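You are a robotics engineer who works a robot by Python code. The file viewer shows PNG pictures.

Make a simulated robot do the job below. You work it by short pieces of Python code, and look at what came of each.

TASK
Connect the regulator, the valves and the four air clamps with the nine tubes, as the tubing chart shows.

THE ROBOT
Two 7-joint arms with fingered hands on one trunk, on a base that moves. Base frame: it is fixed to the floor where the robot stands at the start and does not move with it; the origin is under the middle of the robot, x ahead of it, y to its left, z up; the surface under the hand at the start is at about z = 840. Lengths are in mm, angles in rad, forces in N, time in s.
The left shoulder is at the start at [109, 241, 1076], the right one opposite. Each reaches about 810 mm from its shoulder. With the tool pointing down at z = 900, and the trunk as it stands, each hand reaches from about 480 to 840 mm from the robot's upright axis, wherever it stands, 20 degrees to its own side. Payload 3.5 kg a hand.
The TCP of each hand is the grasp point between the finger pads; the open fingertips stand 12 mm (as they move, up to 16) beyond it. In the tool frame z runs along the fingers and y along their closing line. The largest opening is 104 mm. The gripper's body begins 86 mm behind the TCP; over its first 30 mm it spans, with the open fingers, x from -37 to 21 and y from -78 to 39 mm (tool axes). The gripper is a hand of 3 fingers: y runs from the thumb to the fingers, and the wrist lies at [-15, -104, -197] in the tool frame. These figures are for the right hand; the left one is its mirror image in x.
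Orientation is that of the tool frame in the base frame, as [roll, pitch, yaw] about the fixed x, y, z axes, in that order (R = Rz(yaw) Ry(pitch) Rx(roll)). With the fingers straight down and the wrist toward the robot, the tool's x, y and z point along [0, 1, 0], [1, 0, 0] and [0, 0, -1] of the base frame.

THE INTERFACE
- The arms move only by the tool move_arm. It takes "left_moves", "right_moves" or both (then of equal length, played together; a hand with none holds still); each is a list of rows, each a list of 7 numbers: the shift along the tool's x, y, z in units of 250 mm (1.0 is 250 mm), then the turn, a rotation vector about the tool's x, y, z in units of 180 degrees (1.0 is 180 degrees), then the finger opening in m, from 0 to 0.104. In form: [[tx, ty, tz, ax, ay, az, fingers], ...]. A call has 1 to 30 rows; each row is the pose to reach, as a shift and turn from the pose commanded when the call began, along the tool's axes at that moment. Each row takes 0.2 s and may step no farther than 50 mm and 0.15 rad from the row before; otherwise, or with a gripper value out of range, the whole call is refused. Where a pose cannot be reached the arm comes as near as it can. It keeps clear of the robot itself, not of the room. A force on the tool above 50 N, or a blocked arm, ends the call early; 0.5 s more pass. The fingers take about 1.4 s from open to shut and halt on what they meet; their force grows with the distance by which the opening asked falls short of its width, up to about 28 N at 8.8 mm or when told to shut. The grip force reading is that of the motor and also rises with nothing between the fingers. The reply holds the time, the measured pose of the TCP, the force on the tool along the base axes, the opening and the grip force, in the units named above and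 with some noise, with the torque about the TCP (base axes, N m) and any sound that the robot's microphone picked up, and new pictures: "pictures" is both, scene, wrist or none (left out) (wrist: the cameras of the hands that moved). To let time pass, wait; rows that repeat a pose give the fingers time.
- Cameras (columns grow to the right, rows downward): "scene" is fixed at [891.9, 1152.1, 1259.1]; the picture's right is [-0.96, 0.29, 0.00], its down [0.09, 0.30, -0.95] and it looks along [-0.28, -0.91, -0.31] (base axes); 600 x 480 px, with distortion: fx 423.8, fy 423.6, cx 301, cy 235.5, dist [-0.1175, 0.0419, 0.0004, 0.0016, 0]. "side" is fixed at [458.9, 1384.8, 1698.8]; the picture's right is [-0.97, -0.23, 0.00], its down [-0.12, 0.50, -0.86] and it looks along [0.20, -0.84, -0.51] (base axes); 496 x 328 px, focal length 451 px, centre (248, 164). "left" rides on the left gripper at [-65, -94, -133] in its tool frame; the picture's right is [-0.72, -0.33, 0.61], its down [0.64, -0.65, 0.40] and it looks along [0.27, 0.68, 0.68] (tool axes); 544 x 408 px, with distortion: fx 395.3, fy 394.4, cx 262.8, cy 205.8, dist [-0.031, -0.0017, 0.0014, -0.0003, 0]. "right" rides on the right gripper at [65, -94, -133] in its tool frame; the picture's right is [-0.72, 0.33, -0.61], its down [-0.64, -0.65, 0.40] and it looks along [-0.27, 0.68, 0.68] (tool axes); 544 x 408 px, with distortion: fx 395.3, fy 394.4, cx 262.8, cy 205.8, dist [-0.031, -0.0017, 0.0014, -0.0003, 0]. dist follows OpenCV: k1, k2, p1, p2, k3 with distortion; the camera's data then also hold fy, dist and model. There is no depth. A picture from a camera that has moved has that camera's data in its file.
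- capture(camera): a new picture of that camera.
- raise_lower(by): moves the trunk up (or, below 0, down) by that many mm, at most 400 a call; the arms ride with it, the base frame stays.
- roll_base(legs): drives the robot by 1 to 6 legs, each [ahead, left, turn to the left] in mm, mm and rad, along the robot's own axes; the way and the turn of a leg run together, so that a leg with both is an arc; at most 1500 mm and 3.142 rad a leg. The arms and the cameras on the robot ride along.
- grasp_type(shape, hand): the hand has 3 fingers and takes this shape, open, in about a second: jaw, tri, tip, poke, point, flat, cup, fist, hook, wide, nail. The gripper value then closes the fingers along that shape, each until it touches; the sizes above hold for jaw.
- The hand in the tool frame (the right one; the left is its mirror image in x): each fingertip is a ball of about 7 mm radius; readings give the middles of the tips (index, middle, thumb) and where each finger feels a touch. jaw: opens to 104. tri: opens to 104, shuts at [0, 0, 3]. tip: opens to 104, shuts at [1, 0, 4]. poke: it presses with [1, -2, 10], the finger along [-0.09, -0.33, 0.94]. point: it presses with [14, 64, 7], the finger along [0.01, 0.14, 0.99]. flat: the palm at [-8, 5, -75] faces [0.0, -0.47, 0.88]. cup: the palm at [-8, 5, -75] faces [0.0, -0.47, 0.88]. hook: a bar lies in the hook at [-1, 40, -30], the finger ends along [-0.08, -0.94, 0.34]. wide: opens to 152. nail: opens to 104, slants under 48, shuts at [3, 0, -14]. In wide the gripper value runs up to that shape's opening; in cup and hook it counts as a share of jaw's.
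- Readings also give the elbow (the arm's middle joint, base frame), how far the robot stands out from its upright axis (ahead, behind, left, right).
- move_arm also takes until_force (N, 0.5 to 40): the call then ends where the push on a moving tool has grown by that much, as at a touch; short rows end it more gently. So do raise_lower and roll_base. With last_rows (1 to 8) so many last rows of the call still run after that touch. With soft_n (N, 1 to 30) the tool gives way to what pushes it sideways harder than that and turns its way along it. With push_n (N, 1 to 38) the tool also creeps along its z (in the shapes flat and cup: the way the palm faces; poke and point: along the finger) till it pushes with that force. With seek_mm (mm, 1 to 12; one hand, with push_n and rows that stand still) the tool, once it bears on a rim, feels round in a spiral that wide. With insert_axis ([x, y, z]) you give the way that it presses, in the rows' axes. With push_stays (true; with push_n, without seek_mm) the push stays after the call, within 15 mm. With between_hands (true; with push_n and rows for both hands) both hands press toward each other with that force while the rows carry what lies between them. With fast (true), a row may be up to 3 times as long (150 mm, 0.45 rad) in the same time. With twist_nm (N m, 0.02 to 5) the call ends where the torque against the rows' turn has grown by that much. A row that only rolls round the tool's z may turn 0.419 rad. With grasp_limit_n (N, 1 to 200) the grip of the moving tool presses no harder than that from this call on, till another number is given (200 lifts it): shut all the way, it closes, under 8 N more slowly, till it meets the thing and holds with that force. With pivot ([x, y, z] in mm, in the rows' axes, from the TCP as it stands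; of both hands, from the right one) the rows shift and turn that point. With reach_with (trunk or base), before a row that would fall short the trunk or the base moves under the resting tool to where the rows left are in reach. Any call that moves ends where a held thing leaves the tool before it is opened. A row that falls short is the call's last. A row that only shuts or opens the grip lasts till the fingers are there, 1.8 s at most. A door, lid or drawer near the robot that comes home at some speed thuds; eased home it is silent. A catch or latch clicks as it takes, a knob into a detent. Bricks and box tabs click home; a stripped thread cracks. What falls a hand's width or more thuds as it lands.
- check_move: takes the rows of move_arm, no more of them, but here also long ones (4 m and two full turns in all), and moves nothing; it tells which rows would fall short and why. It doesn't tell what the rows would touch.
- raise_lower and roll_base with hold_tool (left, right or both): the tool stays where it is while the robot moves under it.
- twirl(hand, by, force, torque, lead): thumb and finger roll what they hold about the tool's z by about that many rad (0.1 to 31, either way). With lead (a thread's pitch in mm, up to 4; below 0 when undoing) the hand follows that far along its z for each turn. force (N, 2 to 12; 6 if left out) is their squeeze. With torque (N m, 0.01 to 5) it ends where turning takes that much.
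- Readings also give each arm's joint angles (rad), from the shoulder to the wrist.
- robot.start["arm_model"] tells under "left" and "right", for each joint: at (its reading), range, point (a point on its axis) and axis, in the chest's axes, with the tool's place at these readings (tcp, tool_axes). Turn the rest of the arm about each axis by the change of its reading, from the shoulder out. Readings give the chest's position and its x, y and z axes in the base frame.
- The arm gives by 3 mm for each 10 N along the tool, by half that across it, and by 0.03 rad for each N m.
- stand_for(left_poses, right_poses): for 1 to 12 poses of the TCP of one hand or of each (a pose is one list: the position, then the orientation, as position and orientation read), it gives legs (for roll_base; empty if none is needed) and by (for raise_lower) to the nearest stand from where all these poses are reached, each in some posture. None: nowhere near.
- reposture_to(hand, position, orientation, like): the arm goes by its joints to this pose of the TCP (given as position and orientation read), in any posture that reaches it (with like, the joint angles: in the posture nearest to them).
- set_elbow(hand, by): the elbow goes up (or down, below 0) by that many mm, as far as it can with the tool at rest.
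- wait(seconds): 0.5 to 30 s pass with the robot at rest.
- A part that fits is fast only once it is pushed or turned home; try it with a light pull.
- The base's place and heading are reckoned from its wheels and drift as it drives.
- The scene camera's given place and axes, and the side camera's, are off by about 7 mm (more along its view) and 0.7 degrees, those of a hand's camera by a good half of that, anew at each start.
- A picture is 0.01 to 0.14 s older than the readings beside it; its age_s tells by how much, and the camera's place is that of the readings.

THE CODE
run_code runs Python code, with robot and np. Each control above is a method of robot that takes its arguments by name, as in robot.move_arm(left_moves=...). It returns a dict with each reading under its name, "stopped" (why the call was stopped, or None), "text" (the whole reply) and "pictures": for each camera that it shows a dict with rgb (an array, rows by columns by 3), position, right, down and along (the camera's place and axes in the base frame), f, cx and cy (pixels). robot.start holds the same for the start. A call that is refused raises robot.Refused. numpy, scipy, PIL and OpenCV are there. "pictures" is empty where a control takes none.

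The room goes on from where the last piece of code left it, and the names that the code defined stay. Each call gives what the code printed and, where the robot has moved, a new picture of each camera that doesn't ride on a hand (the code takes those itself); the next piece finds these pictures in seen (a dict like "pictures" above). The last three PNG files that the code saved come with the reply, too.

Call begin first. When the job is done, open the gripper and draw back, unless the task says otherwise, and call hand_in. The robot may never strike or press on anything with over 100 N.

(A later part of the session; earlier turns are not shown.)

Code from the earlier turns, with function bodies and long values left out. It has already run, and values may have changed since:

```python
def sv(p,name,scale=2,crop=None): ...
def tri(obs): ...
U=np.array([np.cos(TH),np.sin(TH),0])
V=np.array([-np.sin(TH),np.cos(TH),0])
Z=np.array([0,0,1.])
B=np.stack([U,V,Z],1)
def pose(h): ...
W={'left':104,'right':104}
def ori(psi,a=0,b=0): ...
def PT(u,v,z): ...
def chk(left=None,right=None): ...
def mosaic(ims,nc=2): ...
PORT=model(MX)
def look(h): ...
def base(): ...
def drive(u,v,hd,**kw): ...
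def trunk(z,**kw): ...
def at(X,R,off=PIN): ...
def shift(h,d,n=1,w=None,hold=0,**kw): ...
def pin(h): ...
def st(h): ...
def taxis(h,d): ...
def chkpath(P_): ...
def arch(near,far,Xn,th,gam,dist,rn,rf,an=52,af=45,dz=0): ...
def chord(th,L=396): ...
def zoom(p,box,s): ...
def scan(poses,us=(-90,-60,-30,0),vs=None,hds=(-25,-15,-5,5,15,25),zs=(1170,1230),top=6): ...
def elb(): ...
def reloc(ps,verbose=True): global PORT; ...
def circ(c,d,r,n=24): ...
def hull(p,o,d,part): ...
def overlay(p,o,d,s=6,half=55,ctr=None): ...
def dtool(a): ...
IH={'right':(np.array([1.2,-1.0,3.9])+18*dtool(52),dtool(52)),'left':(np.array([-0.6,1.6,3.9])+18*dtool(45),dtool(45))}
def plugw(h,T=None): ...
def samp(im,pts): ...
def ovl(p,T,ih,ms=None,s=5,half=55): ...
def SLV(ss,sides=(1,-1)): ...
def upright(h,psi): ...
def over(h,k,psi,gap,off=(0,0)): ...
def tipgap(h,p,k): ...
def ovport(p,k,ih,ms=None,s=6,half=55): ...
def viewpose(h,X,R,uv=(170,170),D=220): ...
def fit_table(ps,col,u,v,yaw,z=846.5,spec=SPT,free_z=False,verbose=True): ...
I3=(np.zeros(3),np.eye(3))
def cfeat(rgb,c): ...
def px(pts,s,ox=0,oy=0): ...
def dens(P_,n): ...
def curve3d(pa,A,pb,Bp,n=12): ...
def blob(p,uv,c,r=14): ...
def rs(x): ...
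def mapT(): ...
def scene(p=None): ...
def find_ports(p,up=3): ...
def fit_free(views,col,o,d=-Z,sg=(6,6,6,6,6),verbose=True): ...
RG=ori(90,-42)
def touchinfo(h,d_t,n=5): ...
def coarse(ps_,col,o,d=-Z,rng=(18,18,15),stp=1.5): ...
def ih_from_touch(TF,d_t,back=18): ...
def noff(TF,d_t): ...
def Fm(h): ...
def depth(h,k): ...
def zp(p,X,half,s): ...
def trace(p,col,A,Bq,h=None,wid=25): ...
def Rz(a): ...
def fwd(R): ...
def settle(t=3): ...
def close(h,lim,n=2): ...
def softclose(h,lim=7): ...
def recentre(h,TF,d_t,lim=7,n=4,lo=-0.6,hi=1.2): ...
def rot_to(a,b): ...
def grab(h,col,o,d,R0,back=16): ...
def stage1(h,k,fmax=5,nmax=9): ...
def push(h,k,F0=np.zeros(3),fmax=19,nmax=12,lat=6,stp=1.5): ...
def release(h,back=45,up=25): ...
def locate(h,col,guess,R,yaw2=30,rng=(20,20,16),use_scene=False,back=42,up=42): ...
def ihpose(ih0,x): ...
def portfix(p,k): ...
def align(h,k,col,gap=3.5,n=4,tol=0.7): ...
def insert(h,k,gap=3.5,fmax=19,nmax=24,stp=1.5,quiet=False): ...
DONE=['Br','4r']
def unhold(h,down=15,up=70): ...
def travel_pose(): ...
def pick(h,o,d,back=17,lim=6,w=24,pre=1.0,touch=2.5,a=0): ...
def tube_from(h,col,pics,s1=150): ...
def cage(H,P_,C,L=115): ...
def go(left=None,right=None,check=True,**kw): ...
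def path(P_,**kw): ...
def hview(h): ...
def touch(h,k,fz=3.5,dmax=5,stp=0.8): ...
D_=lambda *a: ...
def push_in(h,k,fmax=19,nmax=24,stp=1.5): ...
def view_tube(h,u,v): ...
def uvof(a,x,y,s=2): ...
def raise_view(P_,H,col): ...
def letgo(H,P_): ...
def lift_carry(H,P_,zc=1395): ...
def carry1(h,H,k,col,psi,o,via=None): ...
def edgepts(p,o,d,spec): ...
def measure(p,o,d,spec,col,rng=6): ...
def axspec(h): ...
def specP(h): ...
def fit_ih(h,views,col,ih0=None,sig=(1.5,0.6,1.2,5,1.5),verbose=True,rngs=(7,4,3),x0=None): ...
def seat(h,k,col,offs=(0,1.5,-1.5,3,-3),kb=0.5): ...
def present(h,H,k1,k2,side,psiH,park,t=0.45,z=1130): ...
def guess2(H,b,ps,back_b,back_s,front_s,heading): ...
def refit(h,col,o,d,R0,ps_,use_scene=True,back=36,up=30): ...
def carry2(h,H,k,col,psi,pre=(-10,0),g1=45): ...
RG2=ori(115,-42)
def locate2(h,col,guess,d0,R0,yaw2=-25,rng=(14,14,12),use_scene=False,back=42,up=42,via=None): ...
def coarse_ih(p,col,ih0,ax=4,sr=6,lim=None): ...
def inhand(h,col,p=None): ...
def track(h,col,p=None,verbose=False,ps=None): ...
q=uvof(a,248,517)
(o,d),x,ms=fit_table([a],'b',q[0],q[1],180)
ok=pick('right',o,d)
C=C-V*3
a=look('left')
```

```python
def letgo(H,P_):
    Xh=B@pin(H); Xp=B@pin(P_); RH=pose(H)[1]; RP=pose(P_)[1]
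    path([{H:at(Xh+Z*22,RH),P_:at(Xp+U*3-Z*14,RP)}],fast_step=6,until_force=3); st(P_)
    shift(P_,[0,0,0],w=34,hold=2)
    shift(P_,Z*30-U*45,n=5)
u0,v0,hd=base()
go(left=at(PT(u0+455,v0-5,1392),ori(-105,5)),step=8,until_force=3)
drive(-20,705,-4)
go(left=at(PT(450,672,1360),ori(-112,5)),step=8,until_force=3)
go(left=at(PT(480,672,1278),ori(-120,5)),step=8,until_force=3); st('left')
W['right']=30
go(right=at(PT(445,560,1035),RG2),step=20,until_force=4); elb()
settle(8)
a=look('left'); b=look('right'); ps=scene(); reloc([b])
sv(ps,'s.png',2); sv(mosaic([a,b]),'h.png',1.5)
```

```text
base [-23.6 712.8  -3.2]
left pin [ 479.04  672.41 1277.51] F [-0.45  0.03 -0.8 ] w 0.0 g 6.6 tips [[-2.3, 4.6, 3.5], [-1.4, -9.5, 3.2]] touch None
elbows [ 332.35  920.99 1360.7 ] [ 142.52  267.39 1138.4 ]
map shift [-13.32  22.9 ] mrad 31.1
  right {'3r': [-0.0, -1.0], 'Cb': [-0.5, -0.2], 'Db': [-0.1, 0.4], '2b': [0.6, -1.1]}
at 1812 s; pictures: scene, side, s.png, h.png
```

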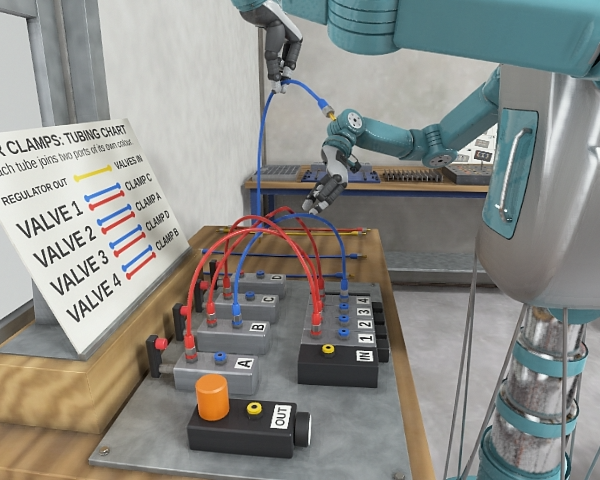

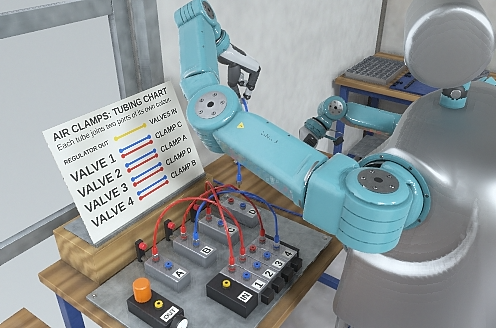

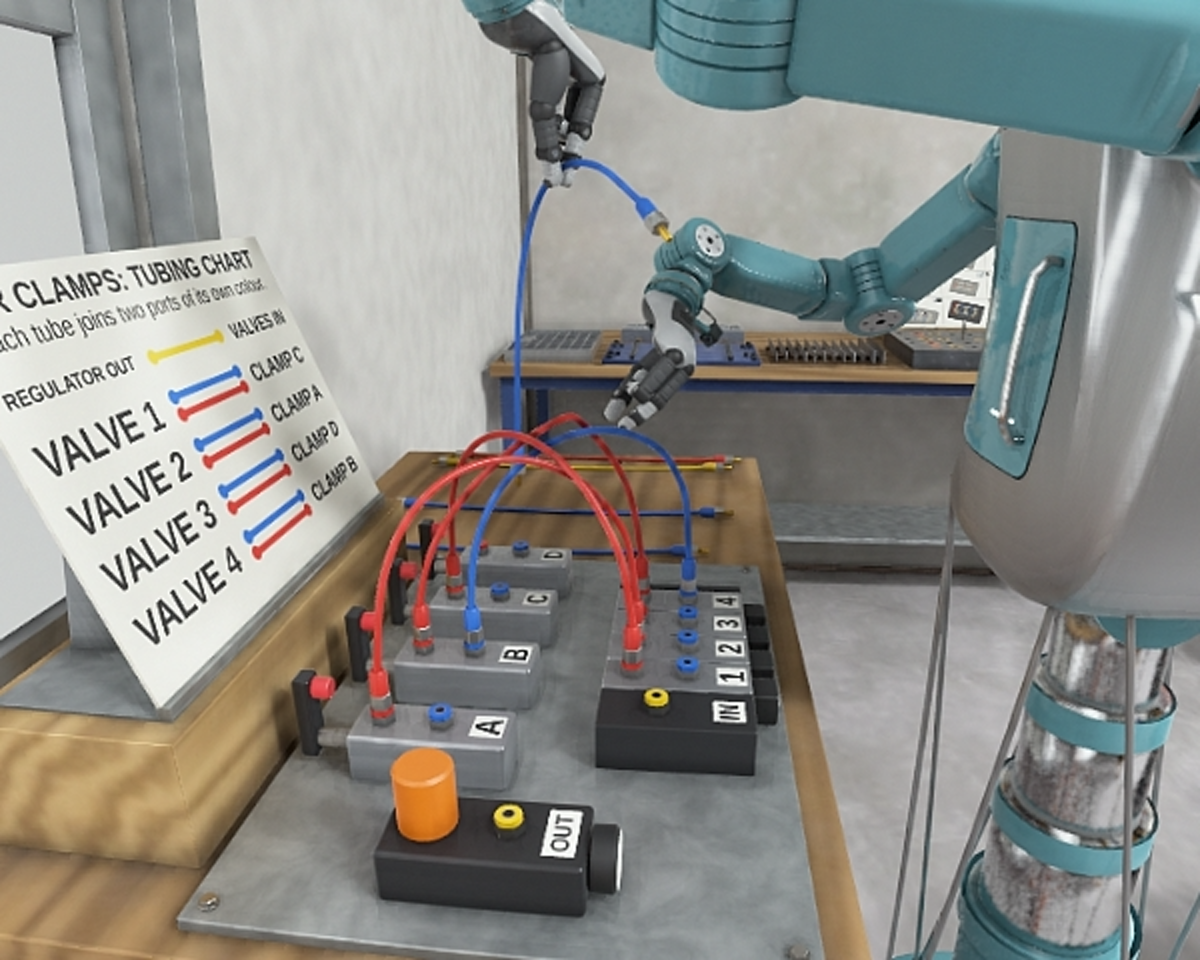

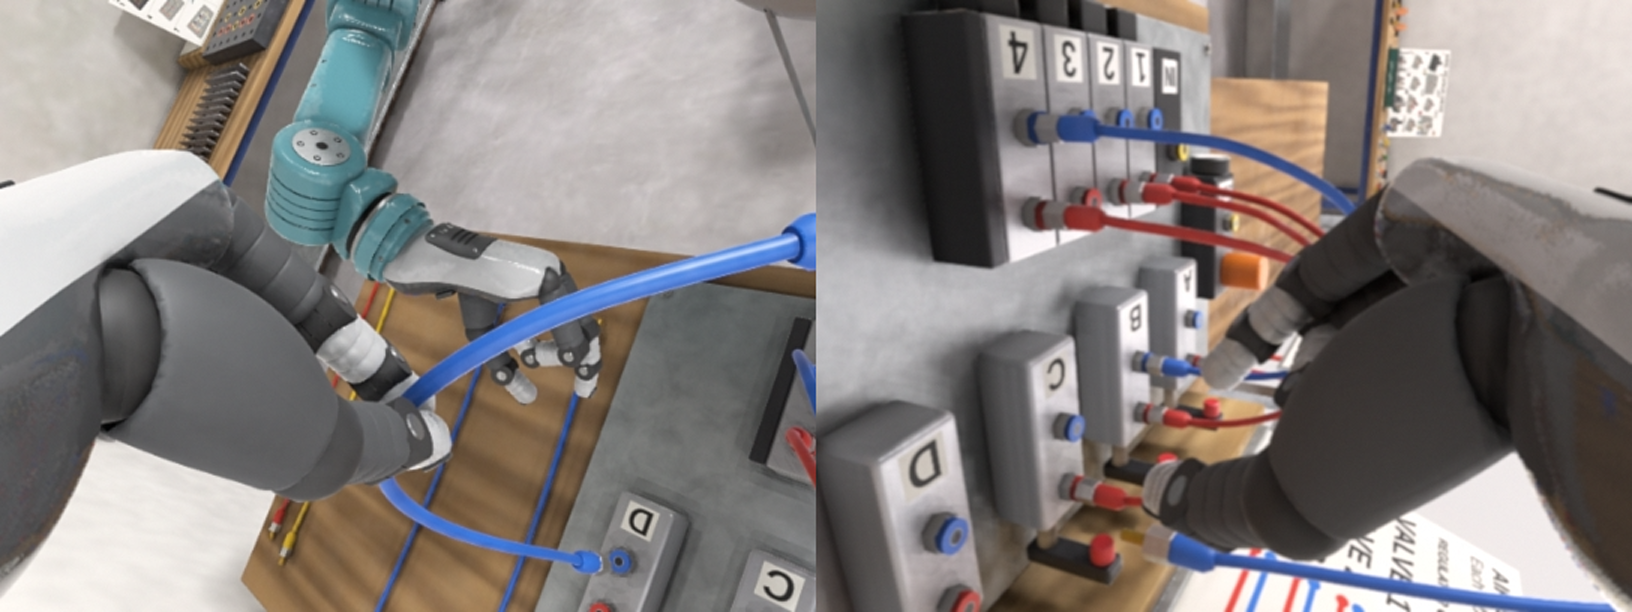

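```python
g,e=tri([(a,px([(602,565)],1.5)[0]),(b,px([(1143,540)],1.5,816)[0])]); print(B.T@g,e)
o,d,ps_=locate2('right','b',g,-Z,RG2,yaw2=-20); elb()
im=grab('right','b',o,d,RG2); st('right')
sv(im,'g.png',1.5)
```

```text
[540.05 616.91 986.46] [0.482832944105243, 0.48283294410508076]
coarse [538.05 616.91 990.46] score 12.1
plug [538.85 615.15 992.18] dir [ 0.   -0.01 -1.  ] pts [31, 32] rms 0.3 sd [0.23 0.12 0.14 0.4  0.36]
elbows [ 332.35  920.99 1360.7 ] [ 198.45  312.42 1147.7 ]
right off by 3.8 0.004
touch [[0.1, 7.2, 3.9], [-0.8, -5.6, 3.8]] tips [[1.1, 12.0, 4.1], [0.6, -12.2, 2.4]] | n of touch [-0.19 -0.77] n of tips [0.41 1.18] gap 24.2 g 7.1
 offset -1.21
touch [[1.2, 6.1, 4.1], [0.7, -6.8, 2.8]] tips [[1.0, 10.0, 4.3], [-0.4, -13.7, 3.6]] | n of touch [0.5  0.99] n of tips [ 0.2  -0.36] gap 23.7 g 6.8
 offset 1.04
 in hand score 24.0 [-0.59 -0.71  1.06] yaw -2.1 d [ 0.63 -0.04  0.77]
right pin [ 539.78  615.04 1009.11] F [ 0.46  0.19 -0.3 ] w 6.1 g 10.0 tips [[1.4, 11.2, 3.8], [1.4, -11.7, 2.2]] touch [[0.7, 7.0, 4.7], None, [1.4, -6.8, 3.0]]
at 1848 s; pictures: scene, side, o.png, g.png
```

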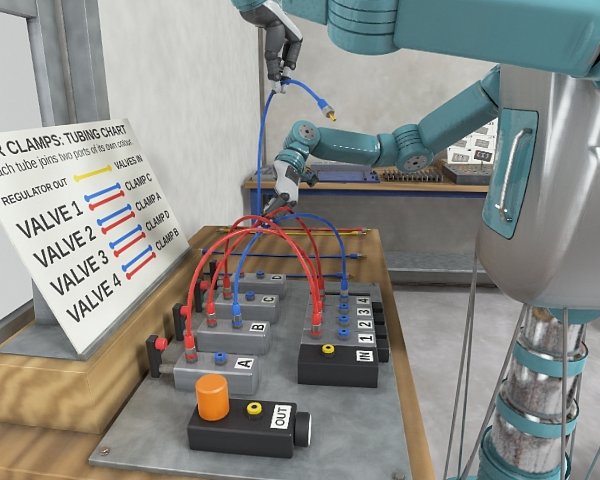

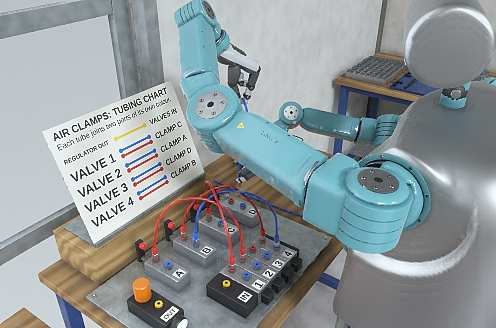

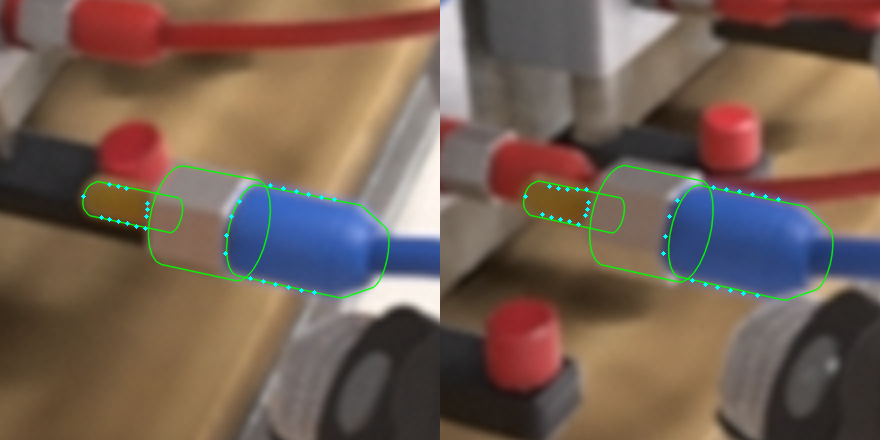

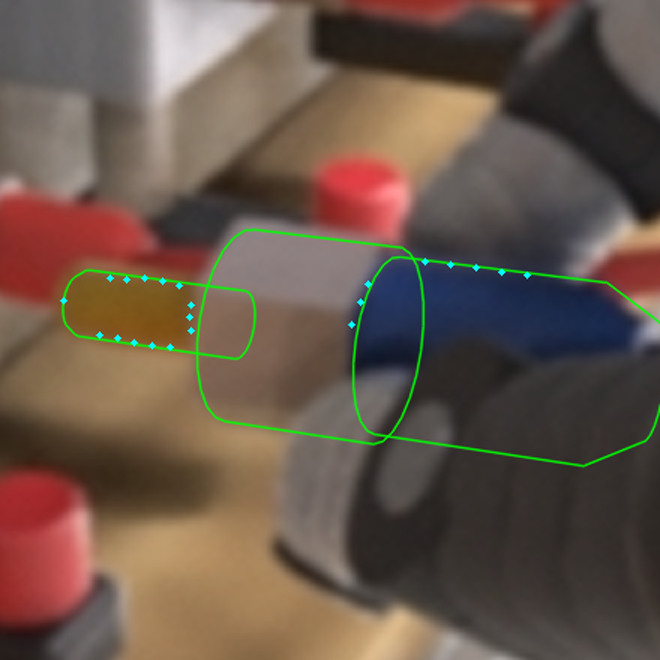

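```python
def carry1(h,H,k,col,psi,o,via=None,tz=None):
    off=B@pin(H)-o; RH=pose(H)[1]
    for i,(gap,of) in enumerate((via or [])+[(30,(0,0))]):
        go(**{h:over(h,k,psi,gap,of),H:at(PORT[k]+U*of[0]+V*of[1]+Z*(14+gap-6)+off,RH)},step=8,astep=0.05,until_force=3)
        if i==0 and tz: trunk(tz,hold_tool='both')
    p,m=track(h,col); print('piv',p['piv'],p['npts'])
    go(**{h:over(h,k,psi,8),H:at(PORT[k]+Z*6+off,RH)},step=5,astep=0.05,until_force=3)
    p,m=track(h,col); print('piv',p['piv'],p['npts']); st(h); st(H); elb()
    print(chk(**{h:over(h,k,psi,-24)}).split('\n')[0][:150])
    return ovport(p,k,IH[h],m[0],4,70)
im2=carry1('right','left','Cb','b',116,o,via=[(35,(0,-55))],tz=1278)
sv(im2,'o.png',1.5); sv(look('right'),'h.png',1.5); sv(scene(),'s.png',2)
```

```text
piv -0.1 [26]
piv -0.1 [26]
right pin [543.27 695.41 937.78] F [ 0.62 -0.18 -1.1 ] w 5.7 g 9.9 tips [[0.5, 11.5, 4.8], [1.2, -11.9, 2.1]] touch [[1.1, 6.1, 3.5], None, [0.4, -6.8, 2.2]]
left pin [ 482.25  754.81 1194.71] F [-0.68 -0.18 -0.5 ] w 0.0 g 6.8 tips [[-2.3, 4.6, 3.5], [-1.4, -9.5, 3.2]] touch None
elbows [ 339.68 1002.07 1275.4 ] [ 243.86  408.95 1088.3 ]
every row is in reach
at 1859 s; pictures: scene, side, o.png, h.png, s.png
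```

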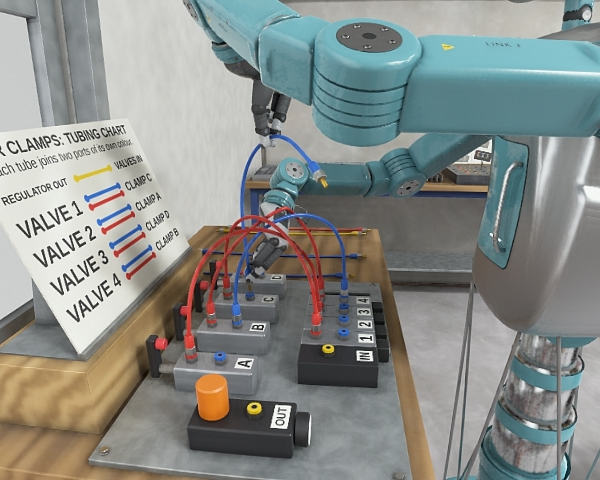

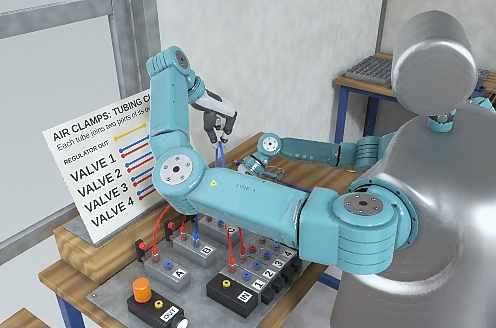

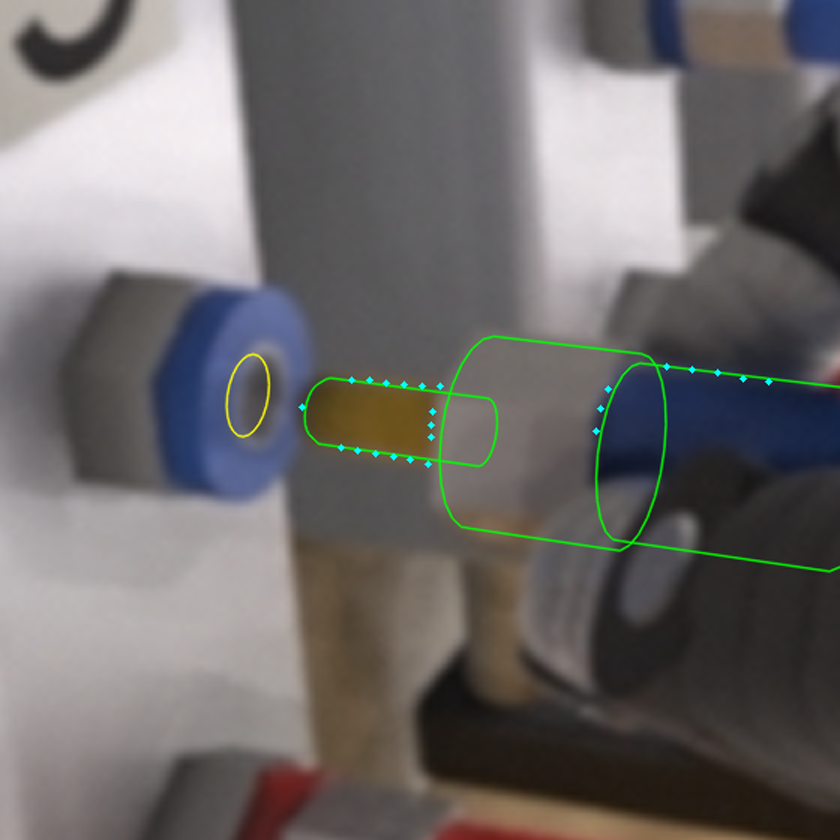

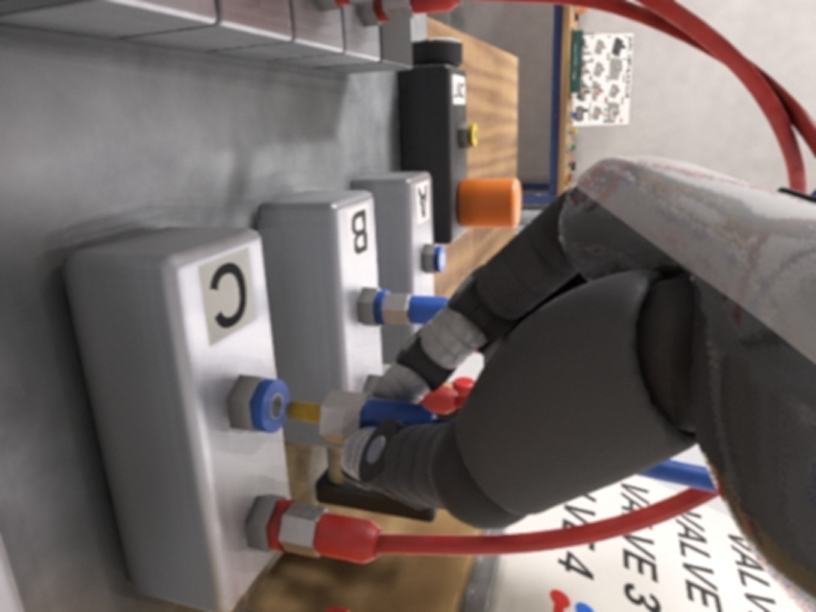

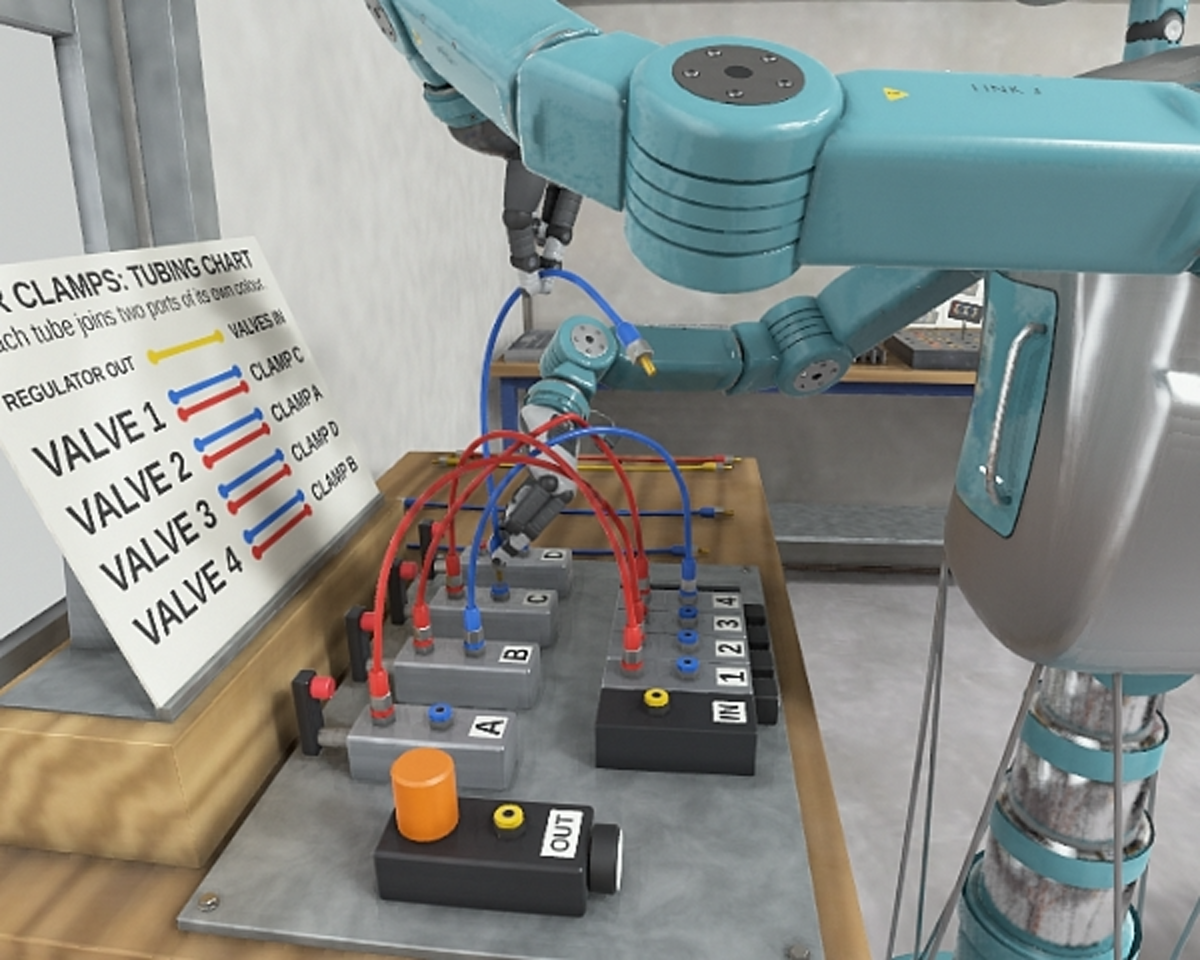

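```python
shift('left',-Z*7,n=2)
why=seat('right','Cb','b'); st('left')
```

```text
align err [-0.35 -0.07 -2.54] dl [0. 0. 0.] [] axis [-0.01  0.01] piv 0.1 [26]
 align err [ 0.85 -1.29 -0.41] dl [0. 0. 0.] [] axis [-0.    0.02] piv -0.3 [25]
 align err [-0.9   0.18 -0.32] dl [0. 0. 0.] [] axis [-0.    0.01] piv -0.1 [26]
 align err [1.04 0.39 0.26] dl [0. 0. 0.] [] axis [-0.    0.01] piv -0.1 [26]
 tip y -1.8 toward camera 0.9 hv [0.46 0.89]
>> heard: snap
c2.5 d-2.9 F(-0.0,-0.0,-0.2) | c4.0 d-0.8 F(0.4,-0.1,0.2) | c5.5 d0.7 F(0.4,-0.0,0.9) | c7.0 d2.5 F(0.3,-0.2,2.3) | c8.5 d2.9 F(-0.1,0.9,3.3) | c10.0 d3.9 F(0.1,0.4,4.3) | c11.5 d7.3 F(0.1,0.2,2.9) | c13.0 d5.6 F(-0.2,0.6,4.3) | c14.5 d7.6 F(0.0,0.0,5.2) | c16.0 d7.8 F(0.2,0.3,6.2) | c17.5 d7.2 F(-0.4,0.2,6.7) | c19.0 d7.6 F(-0.4,0.4,8.1) | c20.5 d11.0 F(-0.6,-0.0,10.6) | c22.0 d11.5 F(-0.7,0.3,10.9) | c23.5 d13.2 F(-0.7,0.5,8.6) | c25.0 d14.3 F(-0.7,0.8,9.5)
-> snap end [-0.34  0.51] lat [-0.34  0.55]
left pin [ 482.59  754.52 1188.11] F [ 0.82 -0.42  0.3 ] w 0.0 g 7.3 tips [[-2.3, 4.6, 3.5], [-1.4, -9.5, 3.2]] touch None
at 1880 s; pictures: scene, side, o.png
```

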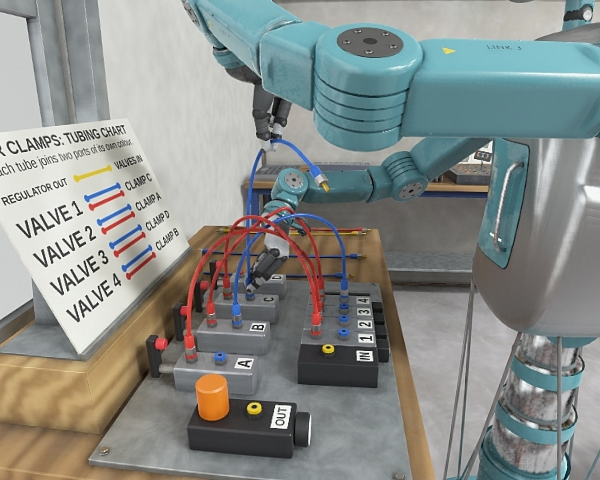

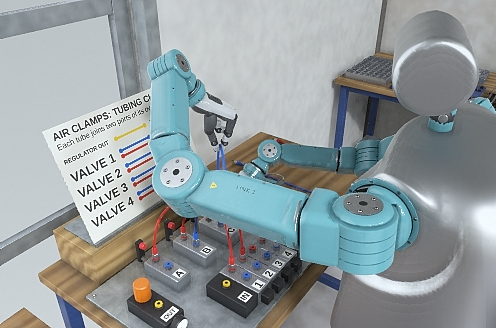

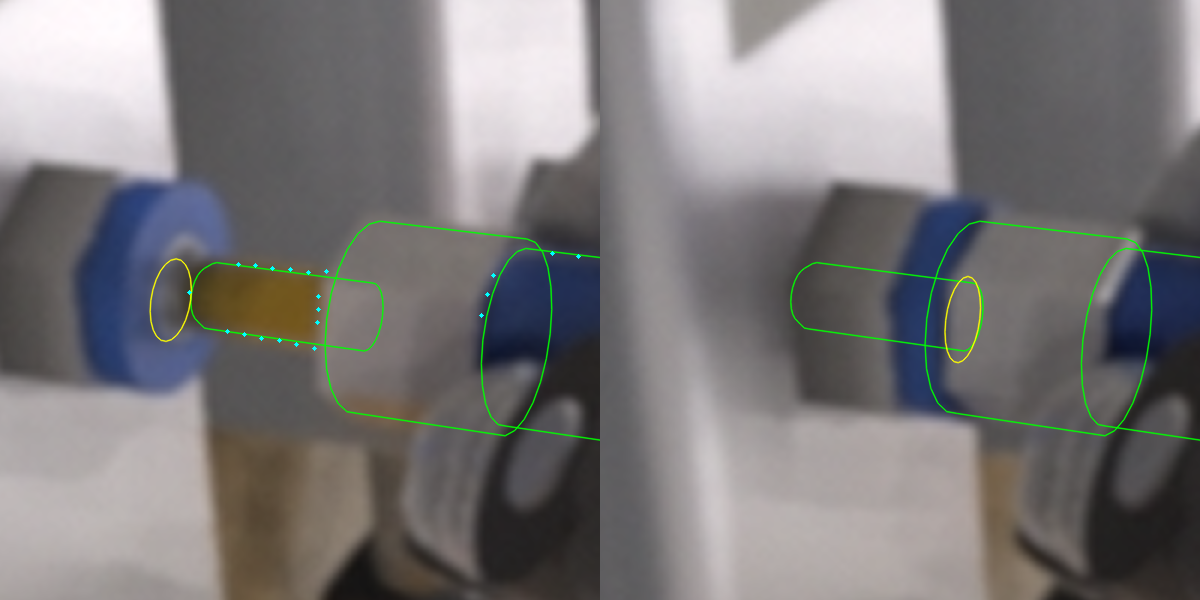

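```python
shift('left',-Z*12+U*5,n=3)
release('right',28,18); DONE.append('Cb')
go(right=at(PT(490,600,985),ori(116,-42)),step=10,until_force=3)
go(right=at(PT(410,590,1120),ori(95,-30)),step=15,until_force=3)
a,b,ps=present('right','left','Cb','1b',5,-122,at(PT(340,680,1140),ori(90,-20)),t=0.55,z=1145)
```

```text
right off by 3.2 0.004
left pin [ 442.96  763.78 1144.4 ] F [-0.18 -0.08 -0.6 ] w 0.0 g 6.7 tips [[-2.3, 4.6, 3.5], [-1.4, -9.5, 3.2]] touch None
elbows [ 327.92 1029.67 1237.4 ] [ 270.73  359.25 1155.4 ]
at 1912 s; pictures: scene, side, s.png, h.png
```

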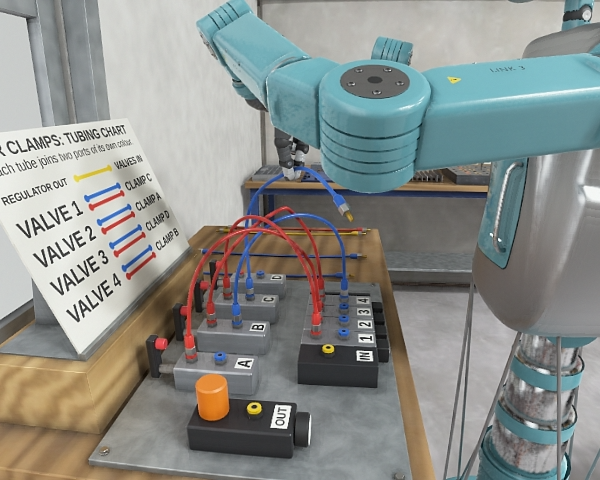

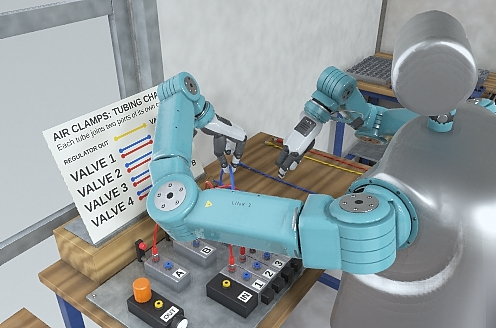

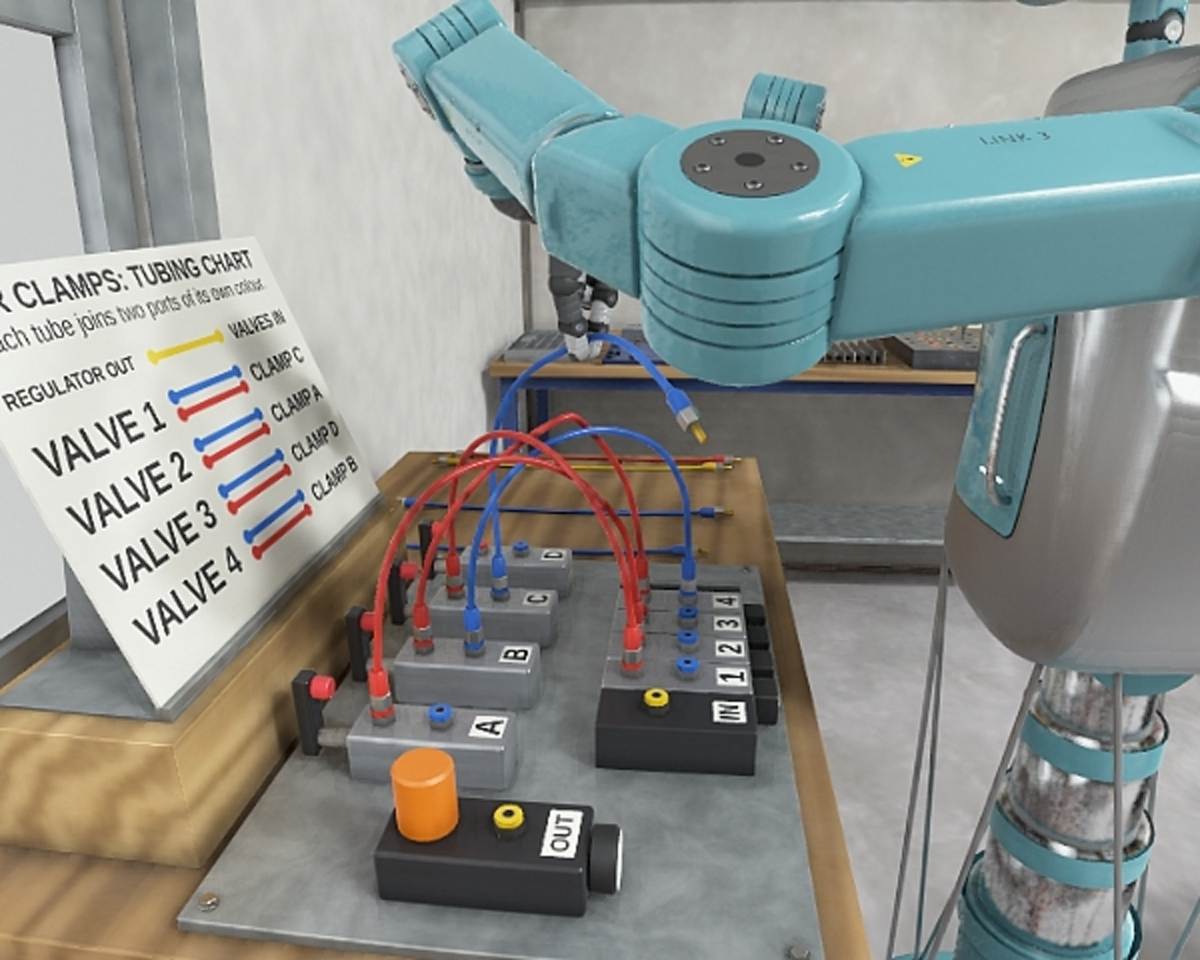

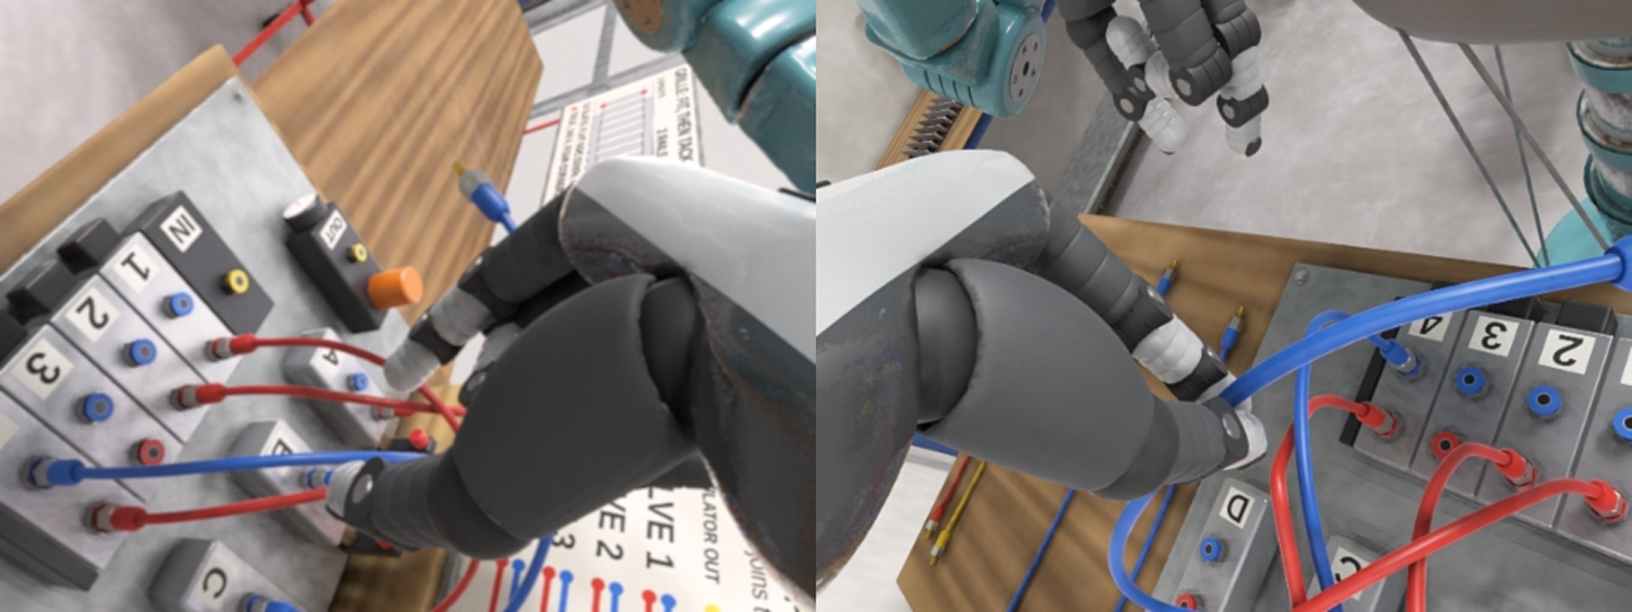

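```python
X=B@pin('left')
go(left=at(X+U*6-Z*4,ori(-122,16)),step=5,astep=0.04,until_force=3); settle(3)
ps=scene(); b=look('left'); a=look('right')
sv(ps,'s.png',2); sv(mosaic([a,b]),'h.png',1.5)
```

```text
at 1918 s; pictures: scene, side, s.png, h.png
```

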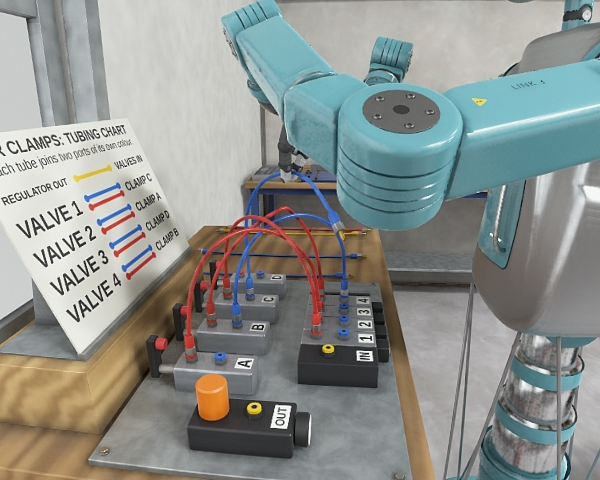

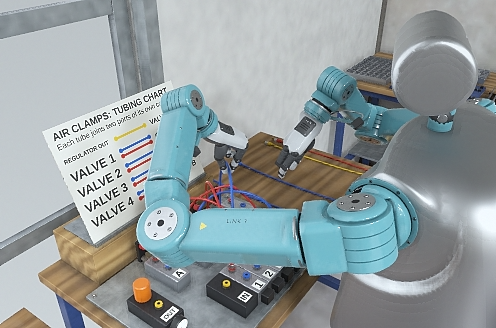

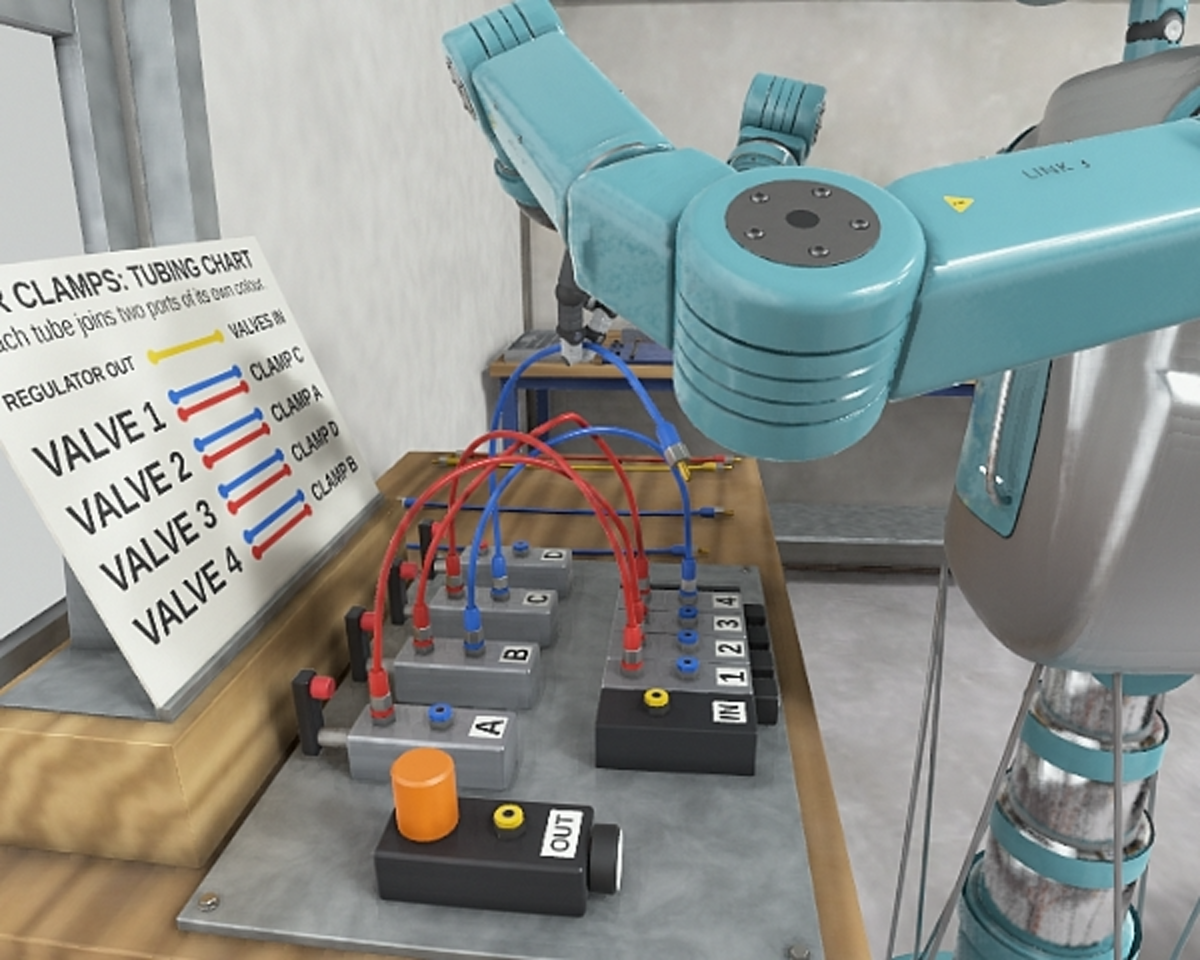

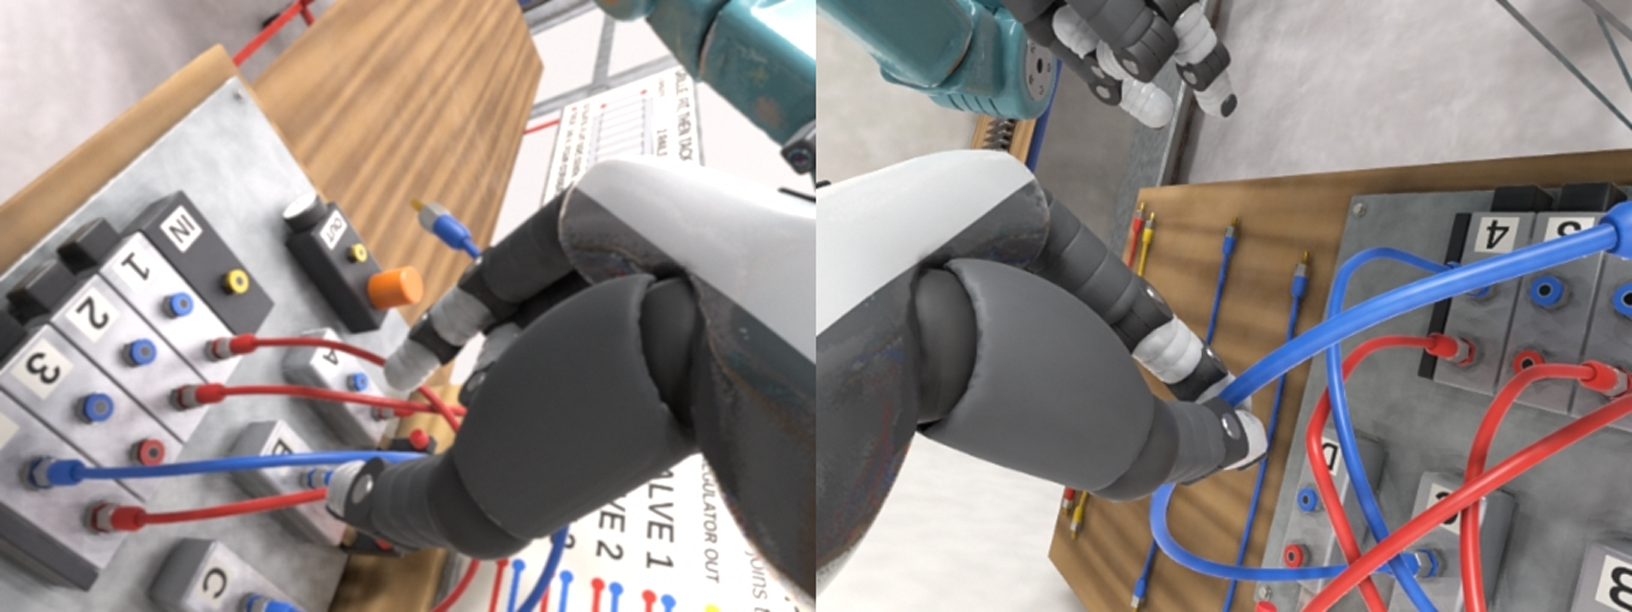

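```python
g,d0=guess2('left',b,ps,(1612,233),(661,422),(680,458),-45)
g2,e=tri([(a,px([(423,212)],1.5)[0]),(ps,px([(680,458)],2)[0])]); print(B.T@g2,e)
o,d,ps_=locate2('right','b',(g+g2)/2,d0,RG,yaw2=22,use_scene=True); elb(); sv(mosaic(ps_),'h.png',1.5)
```

```text
back [ 378.03  837.08 1106.72] [0.8297259800225785, 0.8297259800225211] front [ 364.28  850.83 1084.56] len 29.488536062119493 d [-0.47  0.47 -0.75]
[ 362.21  850.13 1083.07] [2.4419753717942076, 2.441975371794091]
right off by 3.0 0.004
coarse [ 361.25  848.48 1083.81] score 13.1
plug [ 363.18  853.78 1083.47] dir [-0.45  0.58 -0.68] pts [32, 30, 8] rms 0.56 sd [0.2  0.19 0.12 0.42 0.42]
elbows [ 310.94 1065.71 1214.4 ] [ 244.79  412.47 1087.5 ]
at 1930 s; pictures: scene, side, o.png, h.png
```

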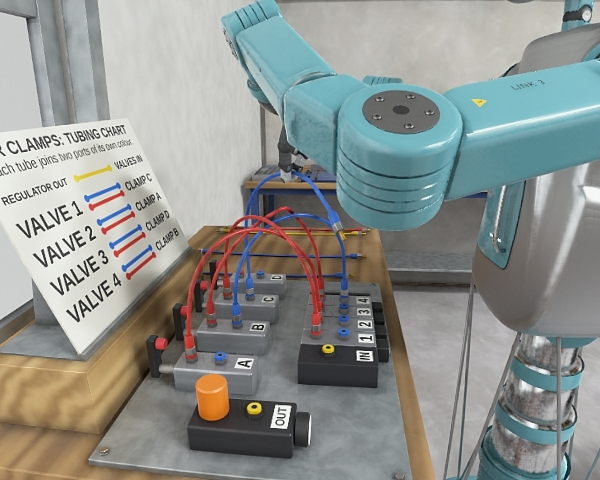

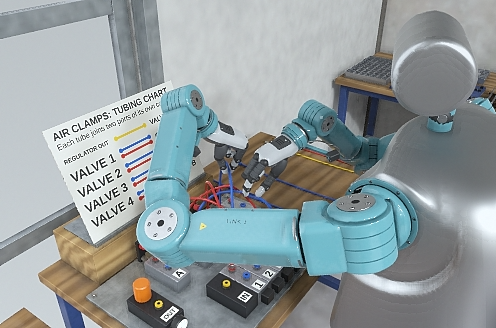

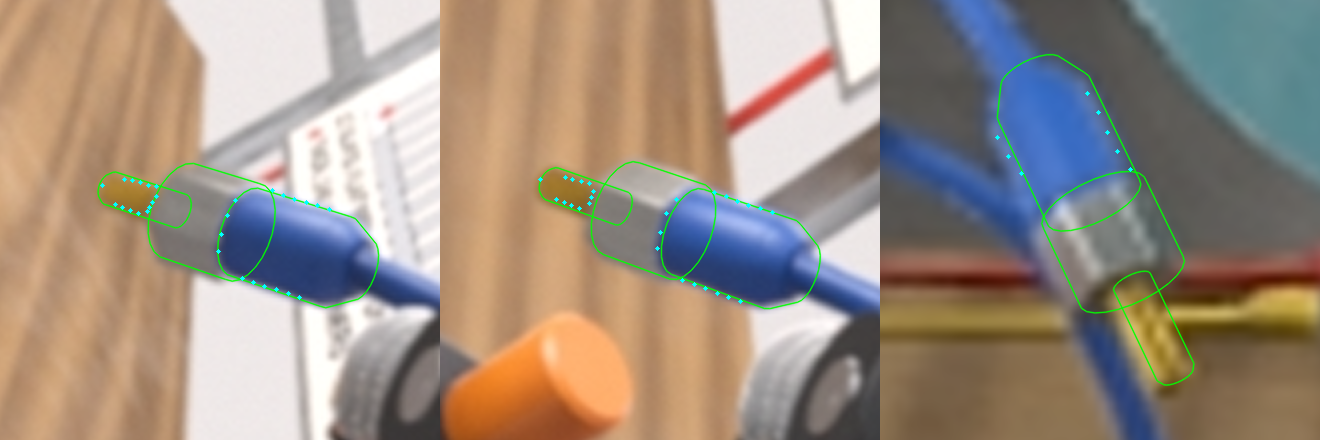

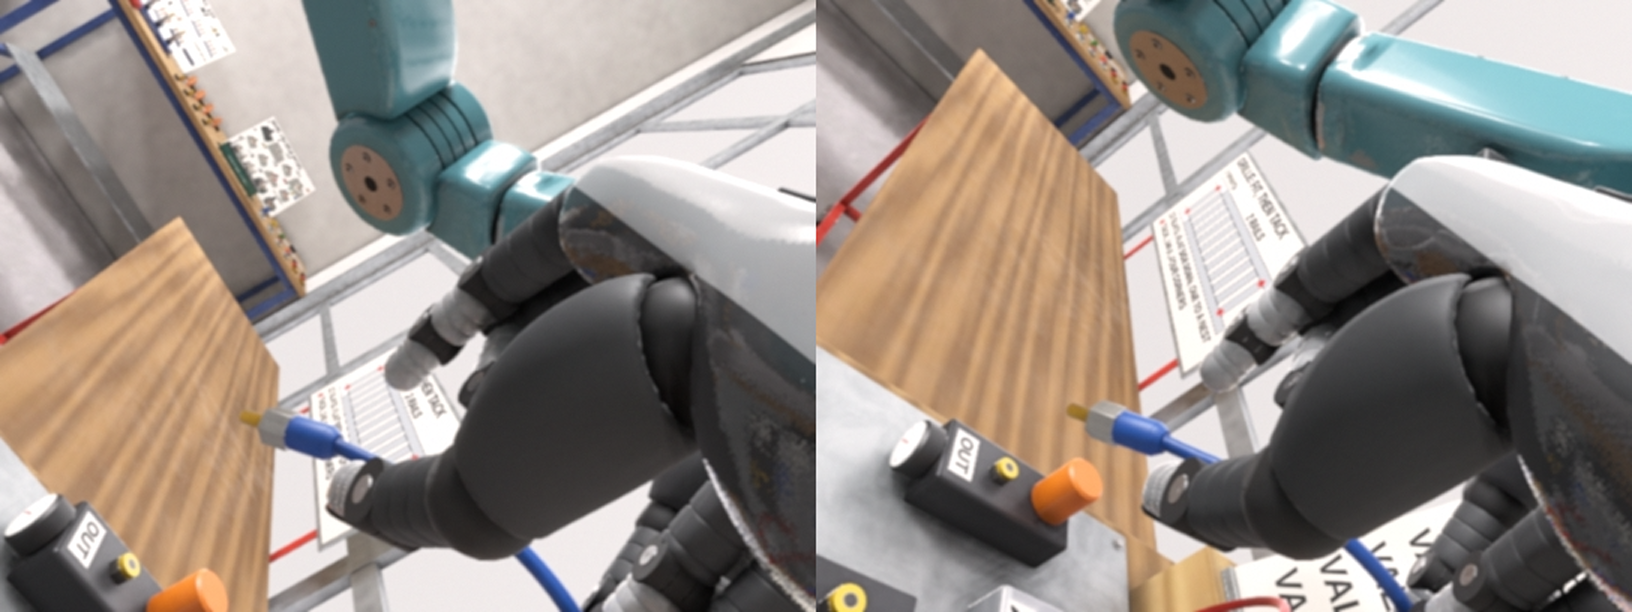

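```python
RG3=ori(80,-42)
o,d,ps_=refit('right','b',o,d,RG3,ps_,use_scene=False)
im=grab('right','b',o,d,RG3); st('right'); elb()
sv(im,'g.png',1.5)
for psi in (78,85,92,100): print(psi,chk(right=[over('right','1b',psi,130,(-5,25)),over('right','1b',psi,12),over('right','1b',psi,-26)]).split('\n')[0][:160])
```

```text
plug [ 363.16  853.87 1083.44] dir [-0.44  0.58 -0.68] pts [32, 30, 32] rms 0.51 sd [0.16 0.13 0.1  0.38 0.3 ]
touch [[-0.3, 6.9, 4.9], [0.1, -7.1, 4.2]] tips [[0.9, 10.7, 4.9], [-0.1, -11.9, 2.6]] | n of touch [-1.2  -0.38] n of tips [-0.28  0.53] gap 22.6 g 7.0
 offset -1.13
touch [[0.4, 7.4, 4.8], [-0.2, -5.6, 3.9]] tips [[0.7, 12.1, 3.8], [0.7, -11.3, 2.8]] | n of touch [-0.56 -0.42] n of tips [0.32 0.99] gap 23.4 g 7.0
 offset -1.12
touch [[0.9, 5.7, 4.0], [1.1, -6.9, 3.2]] tips [[1.4, 11.2, 5.1], [-0.2, -12.1, 3.0]] | n of touch [0.33 1.02] n of tips [-0.04  0.19] gap 23.3 g 7.0
 offset 0.83
 in hand score 24.6 [ 0.88 -0.65  0.05] yaw -3.8 d [ 0.69 -0.07  0.72]
right pin [ 372.45  843.91 1094.28] F [ 1.06 -0.21 -0.5 ] w 3.5 g 10.1 tips [[0.1, 10.1, 4.6], [-0.2, -12.1, 3.0]] touch [[2.2, 5.9, 3.5], None, [1.4, -6.7, 2.4]]
elbows [ 310.94 1065.71 1214.4 ] [ 233.44  437.   1069.2 ]
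78 every row is in reach
85 every row is in reach
92 every row is in reach
100 every row is in reach
at 1966 s; pictures: scene, side, o.png, g.png
```

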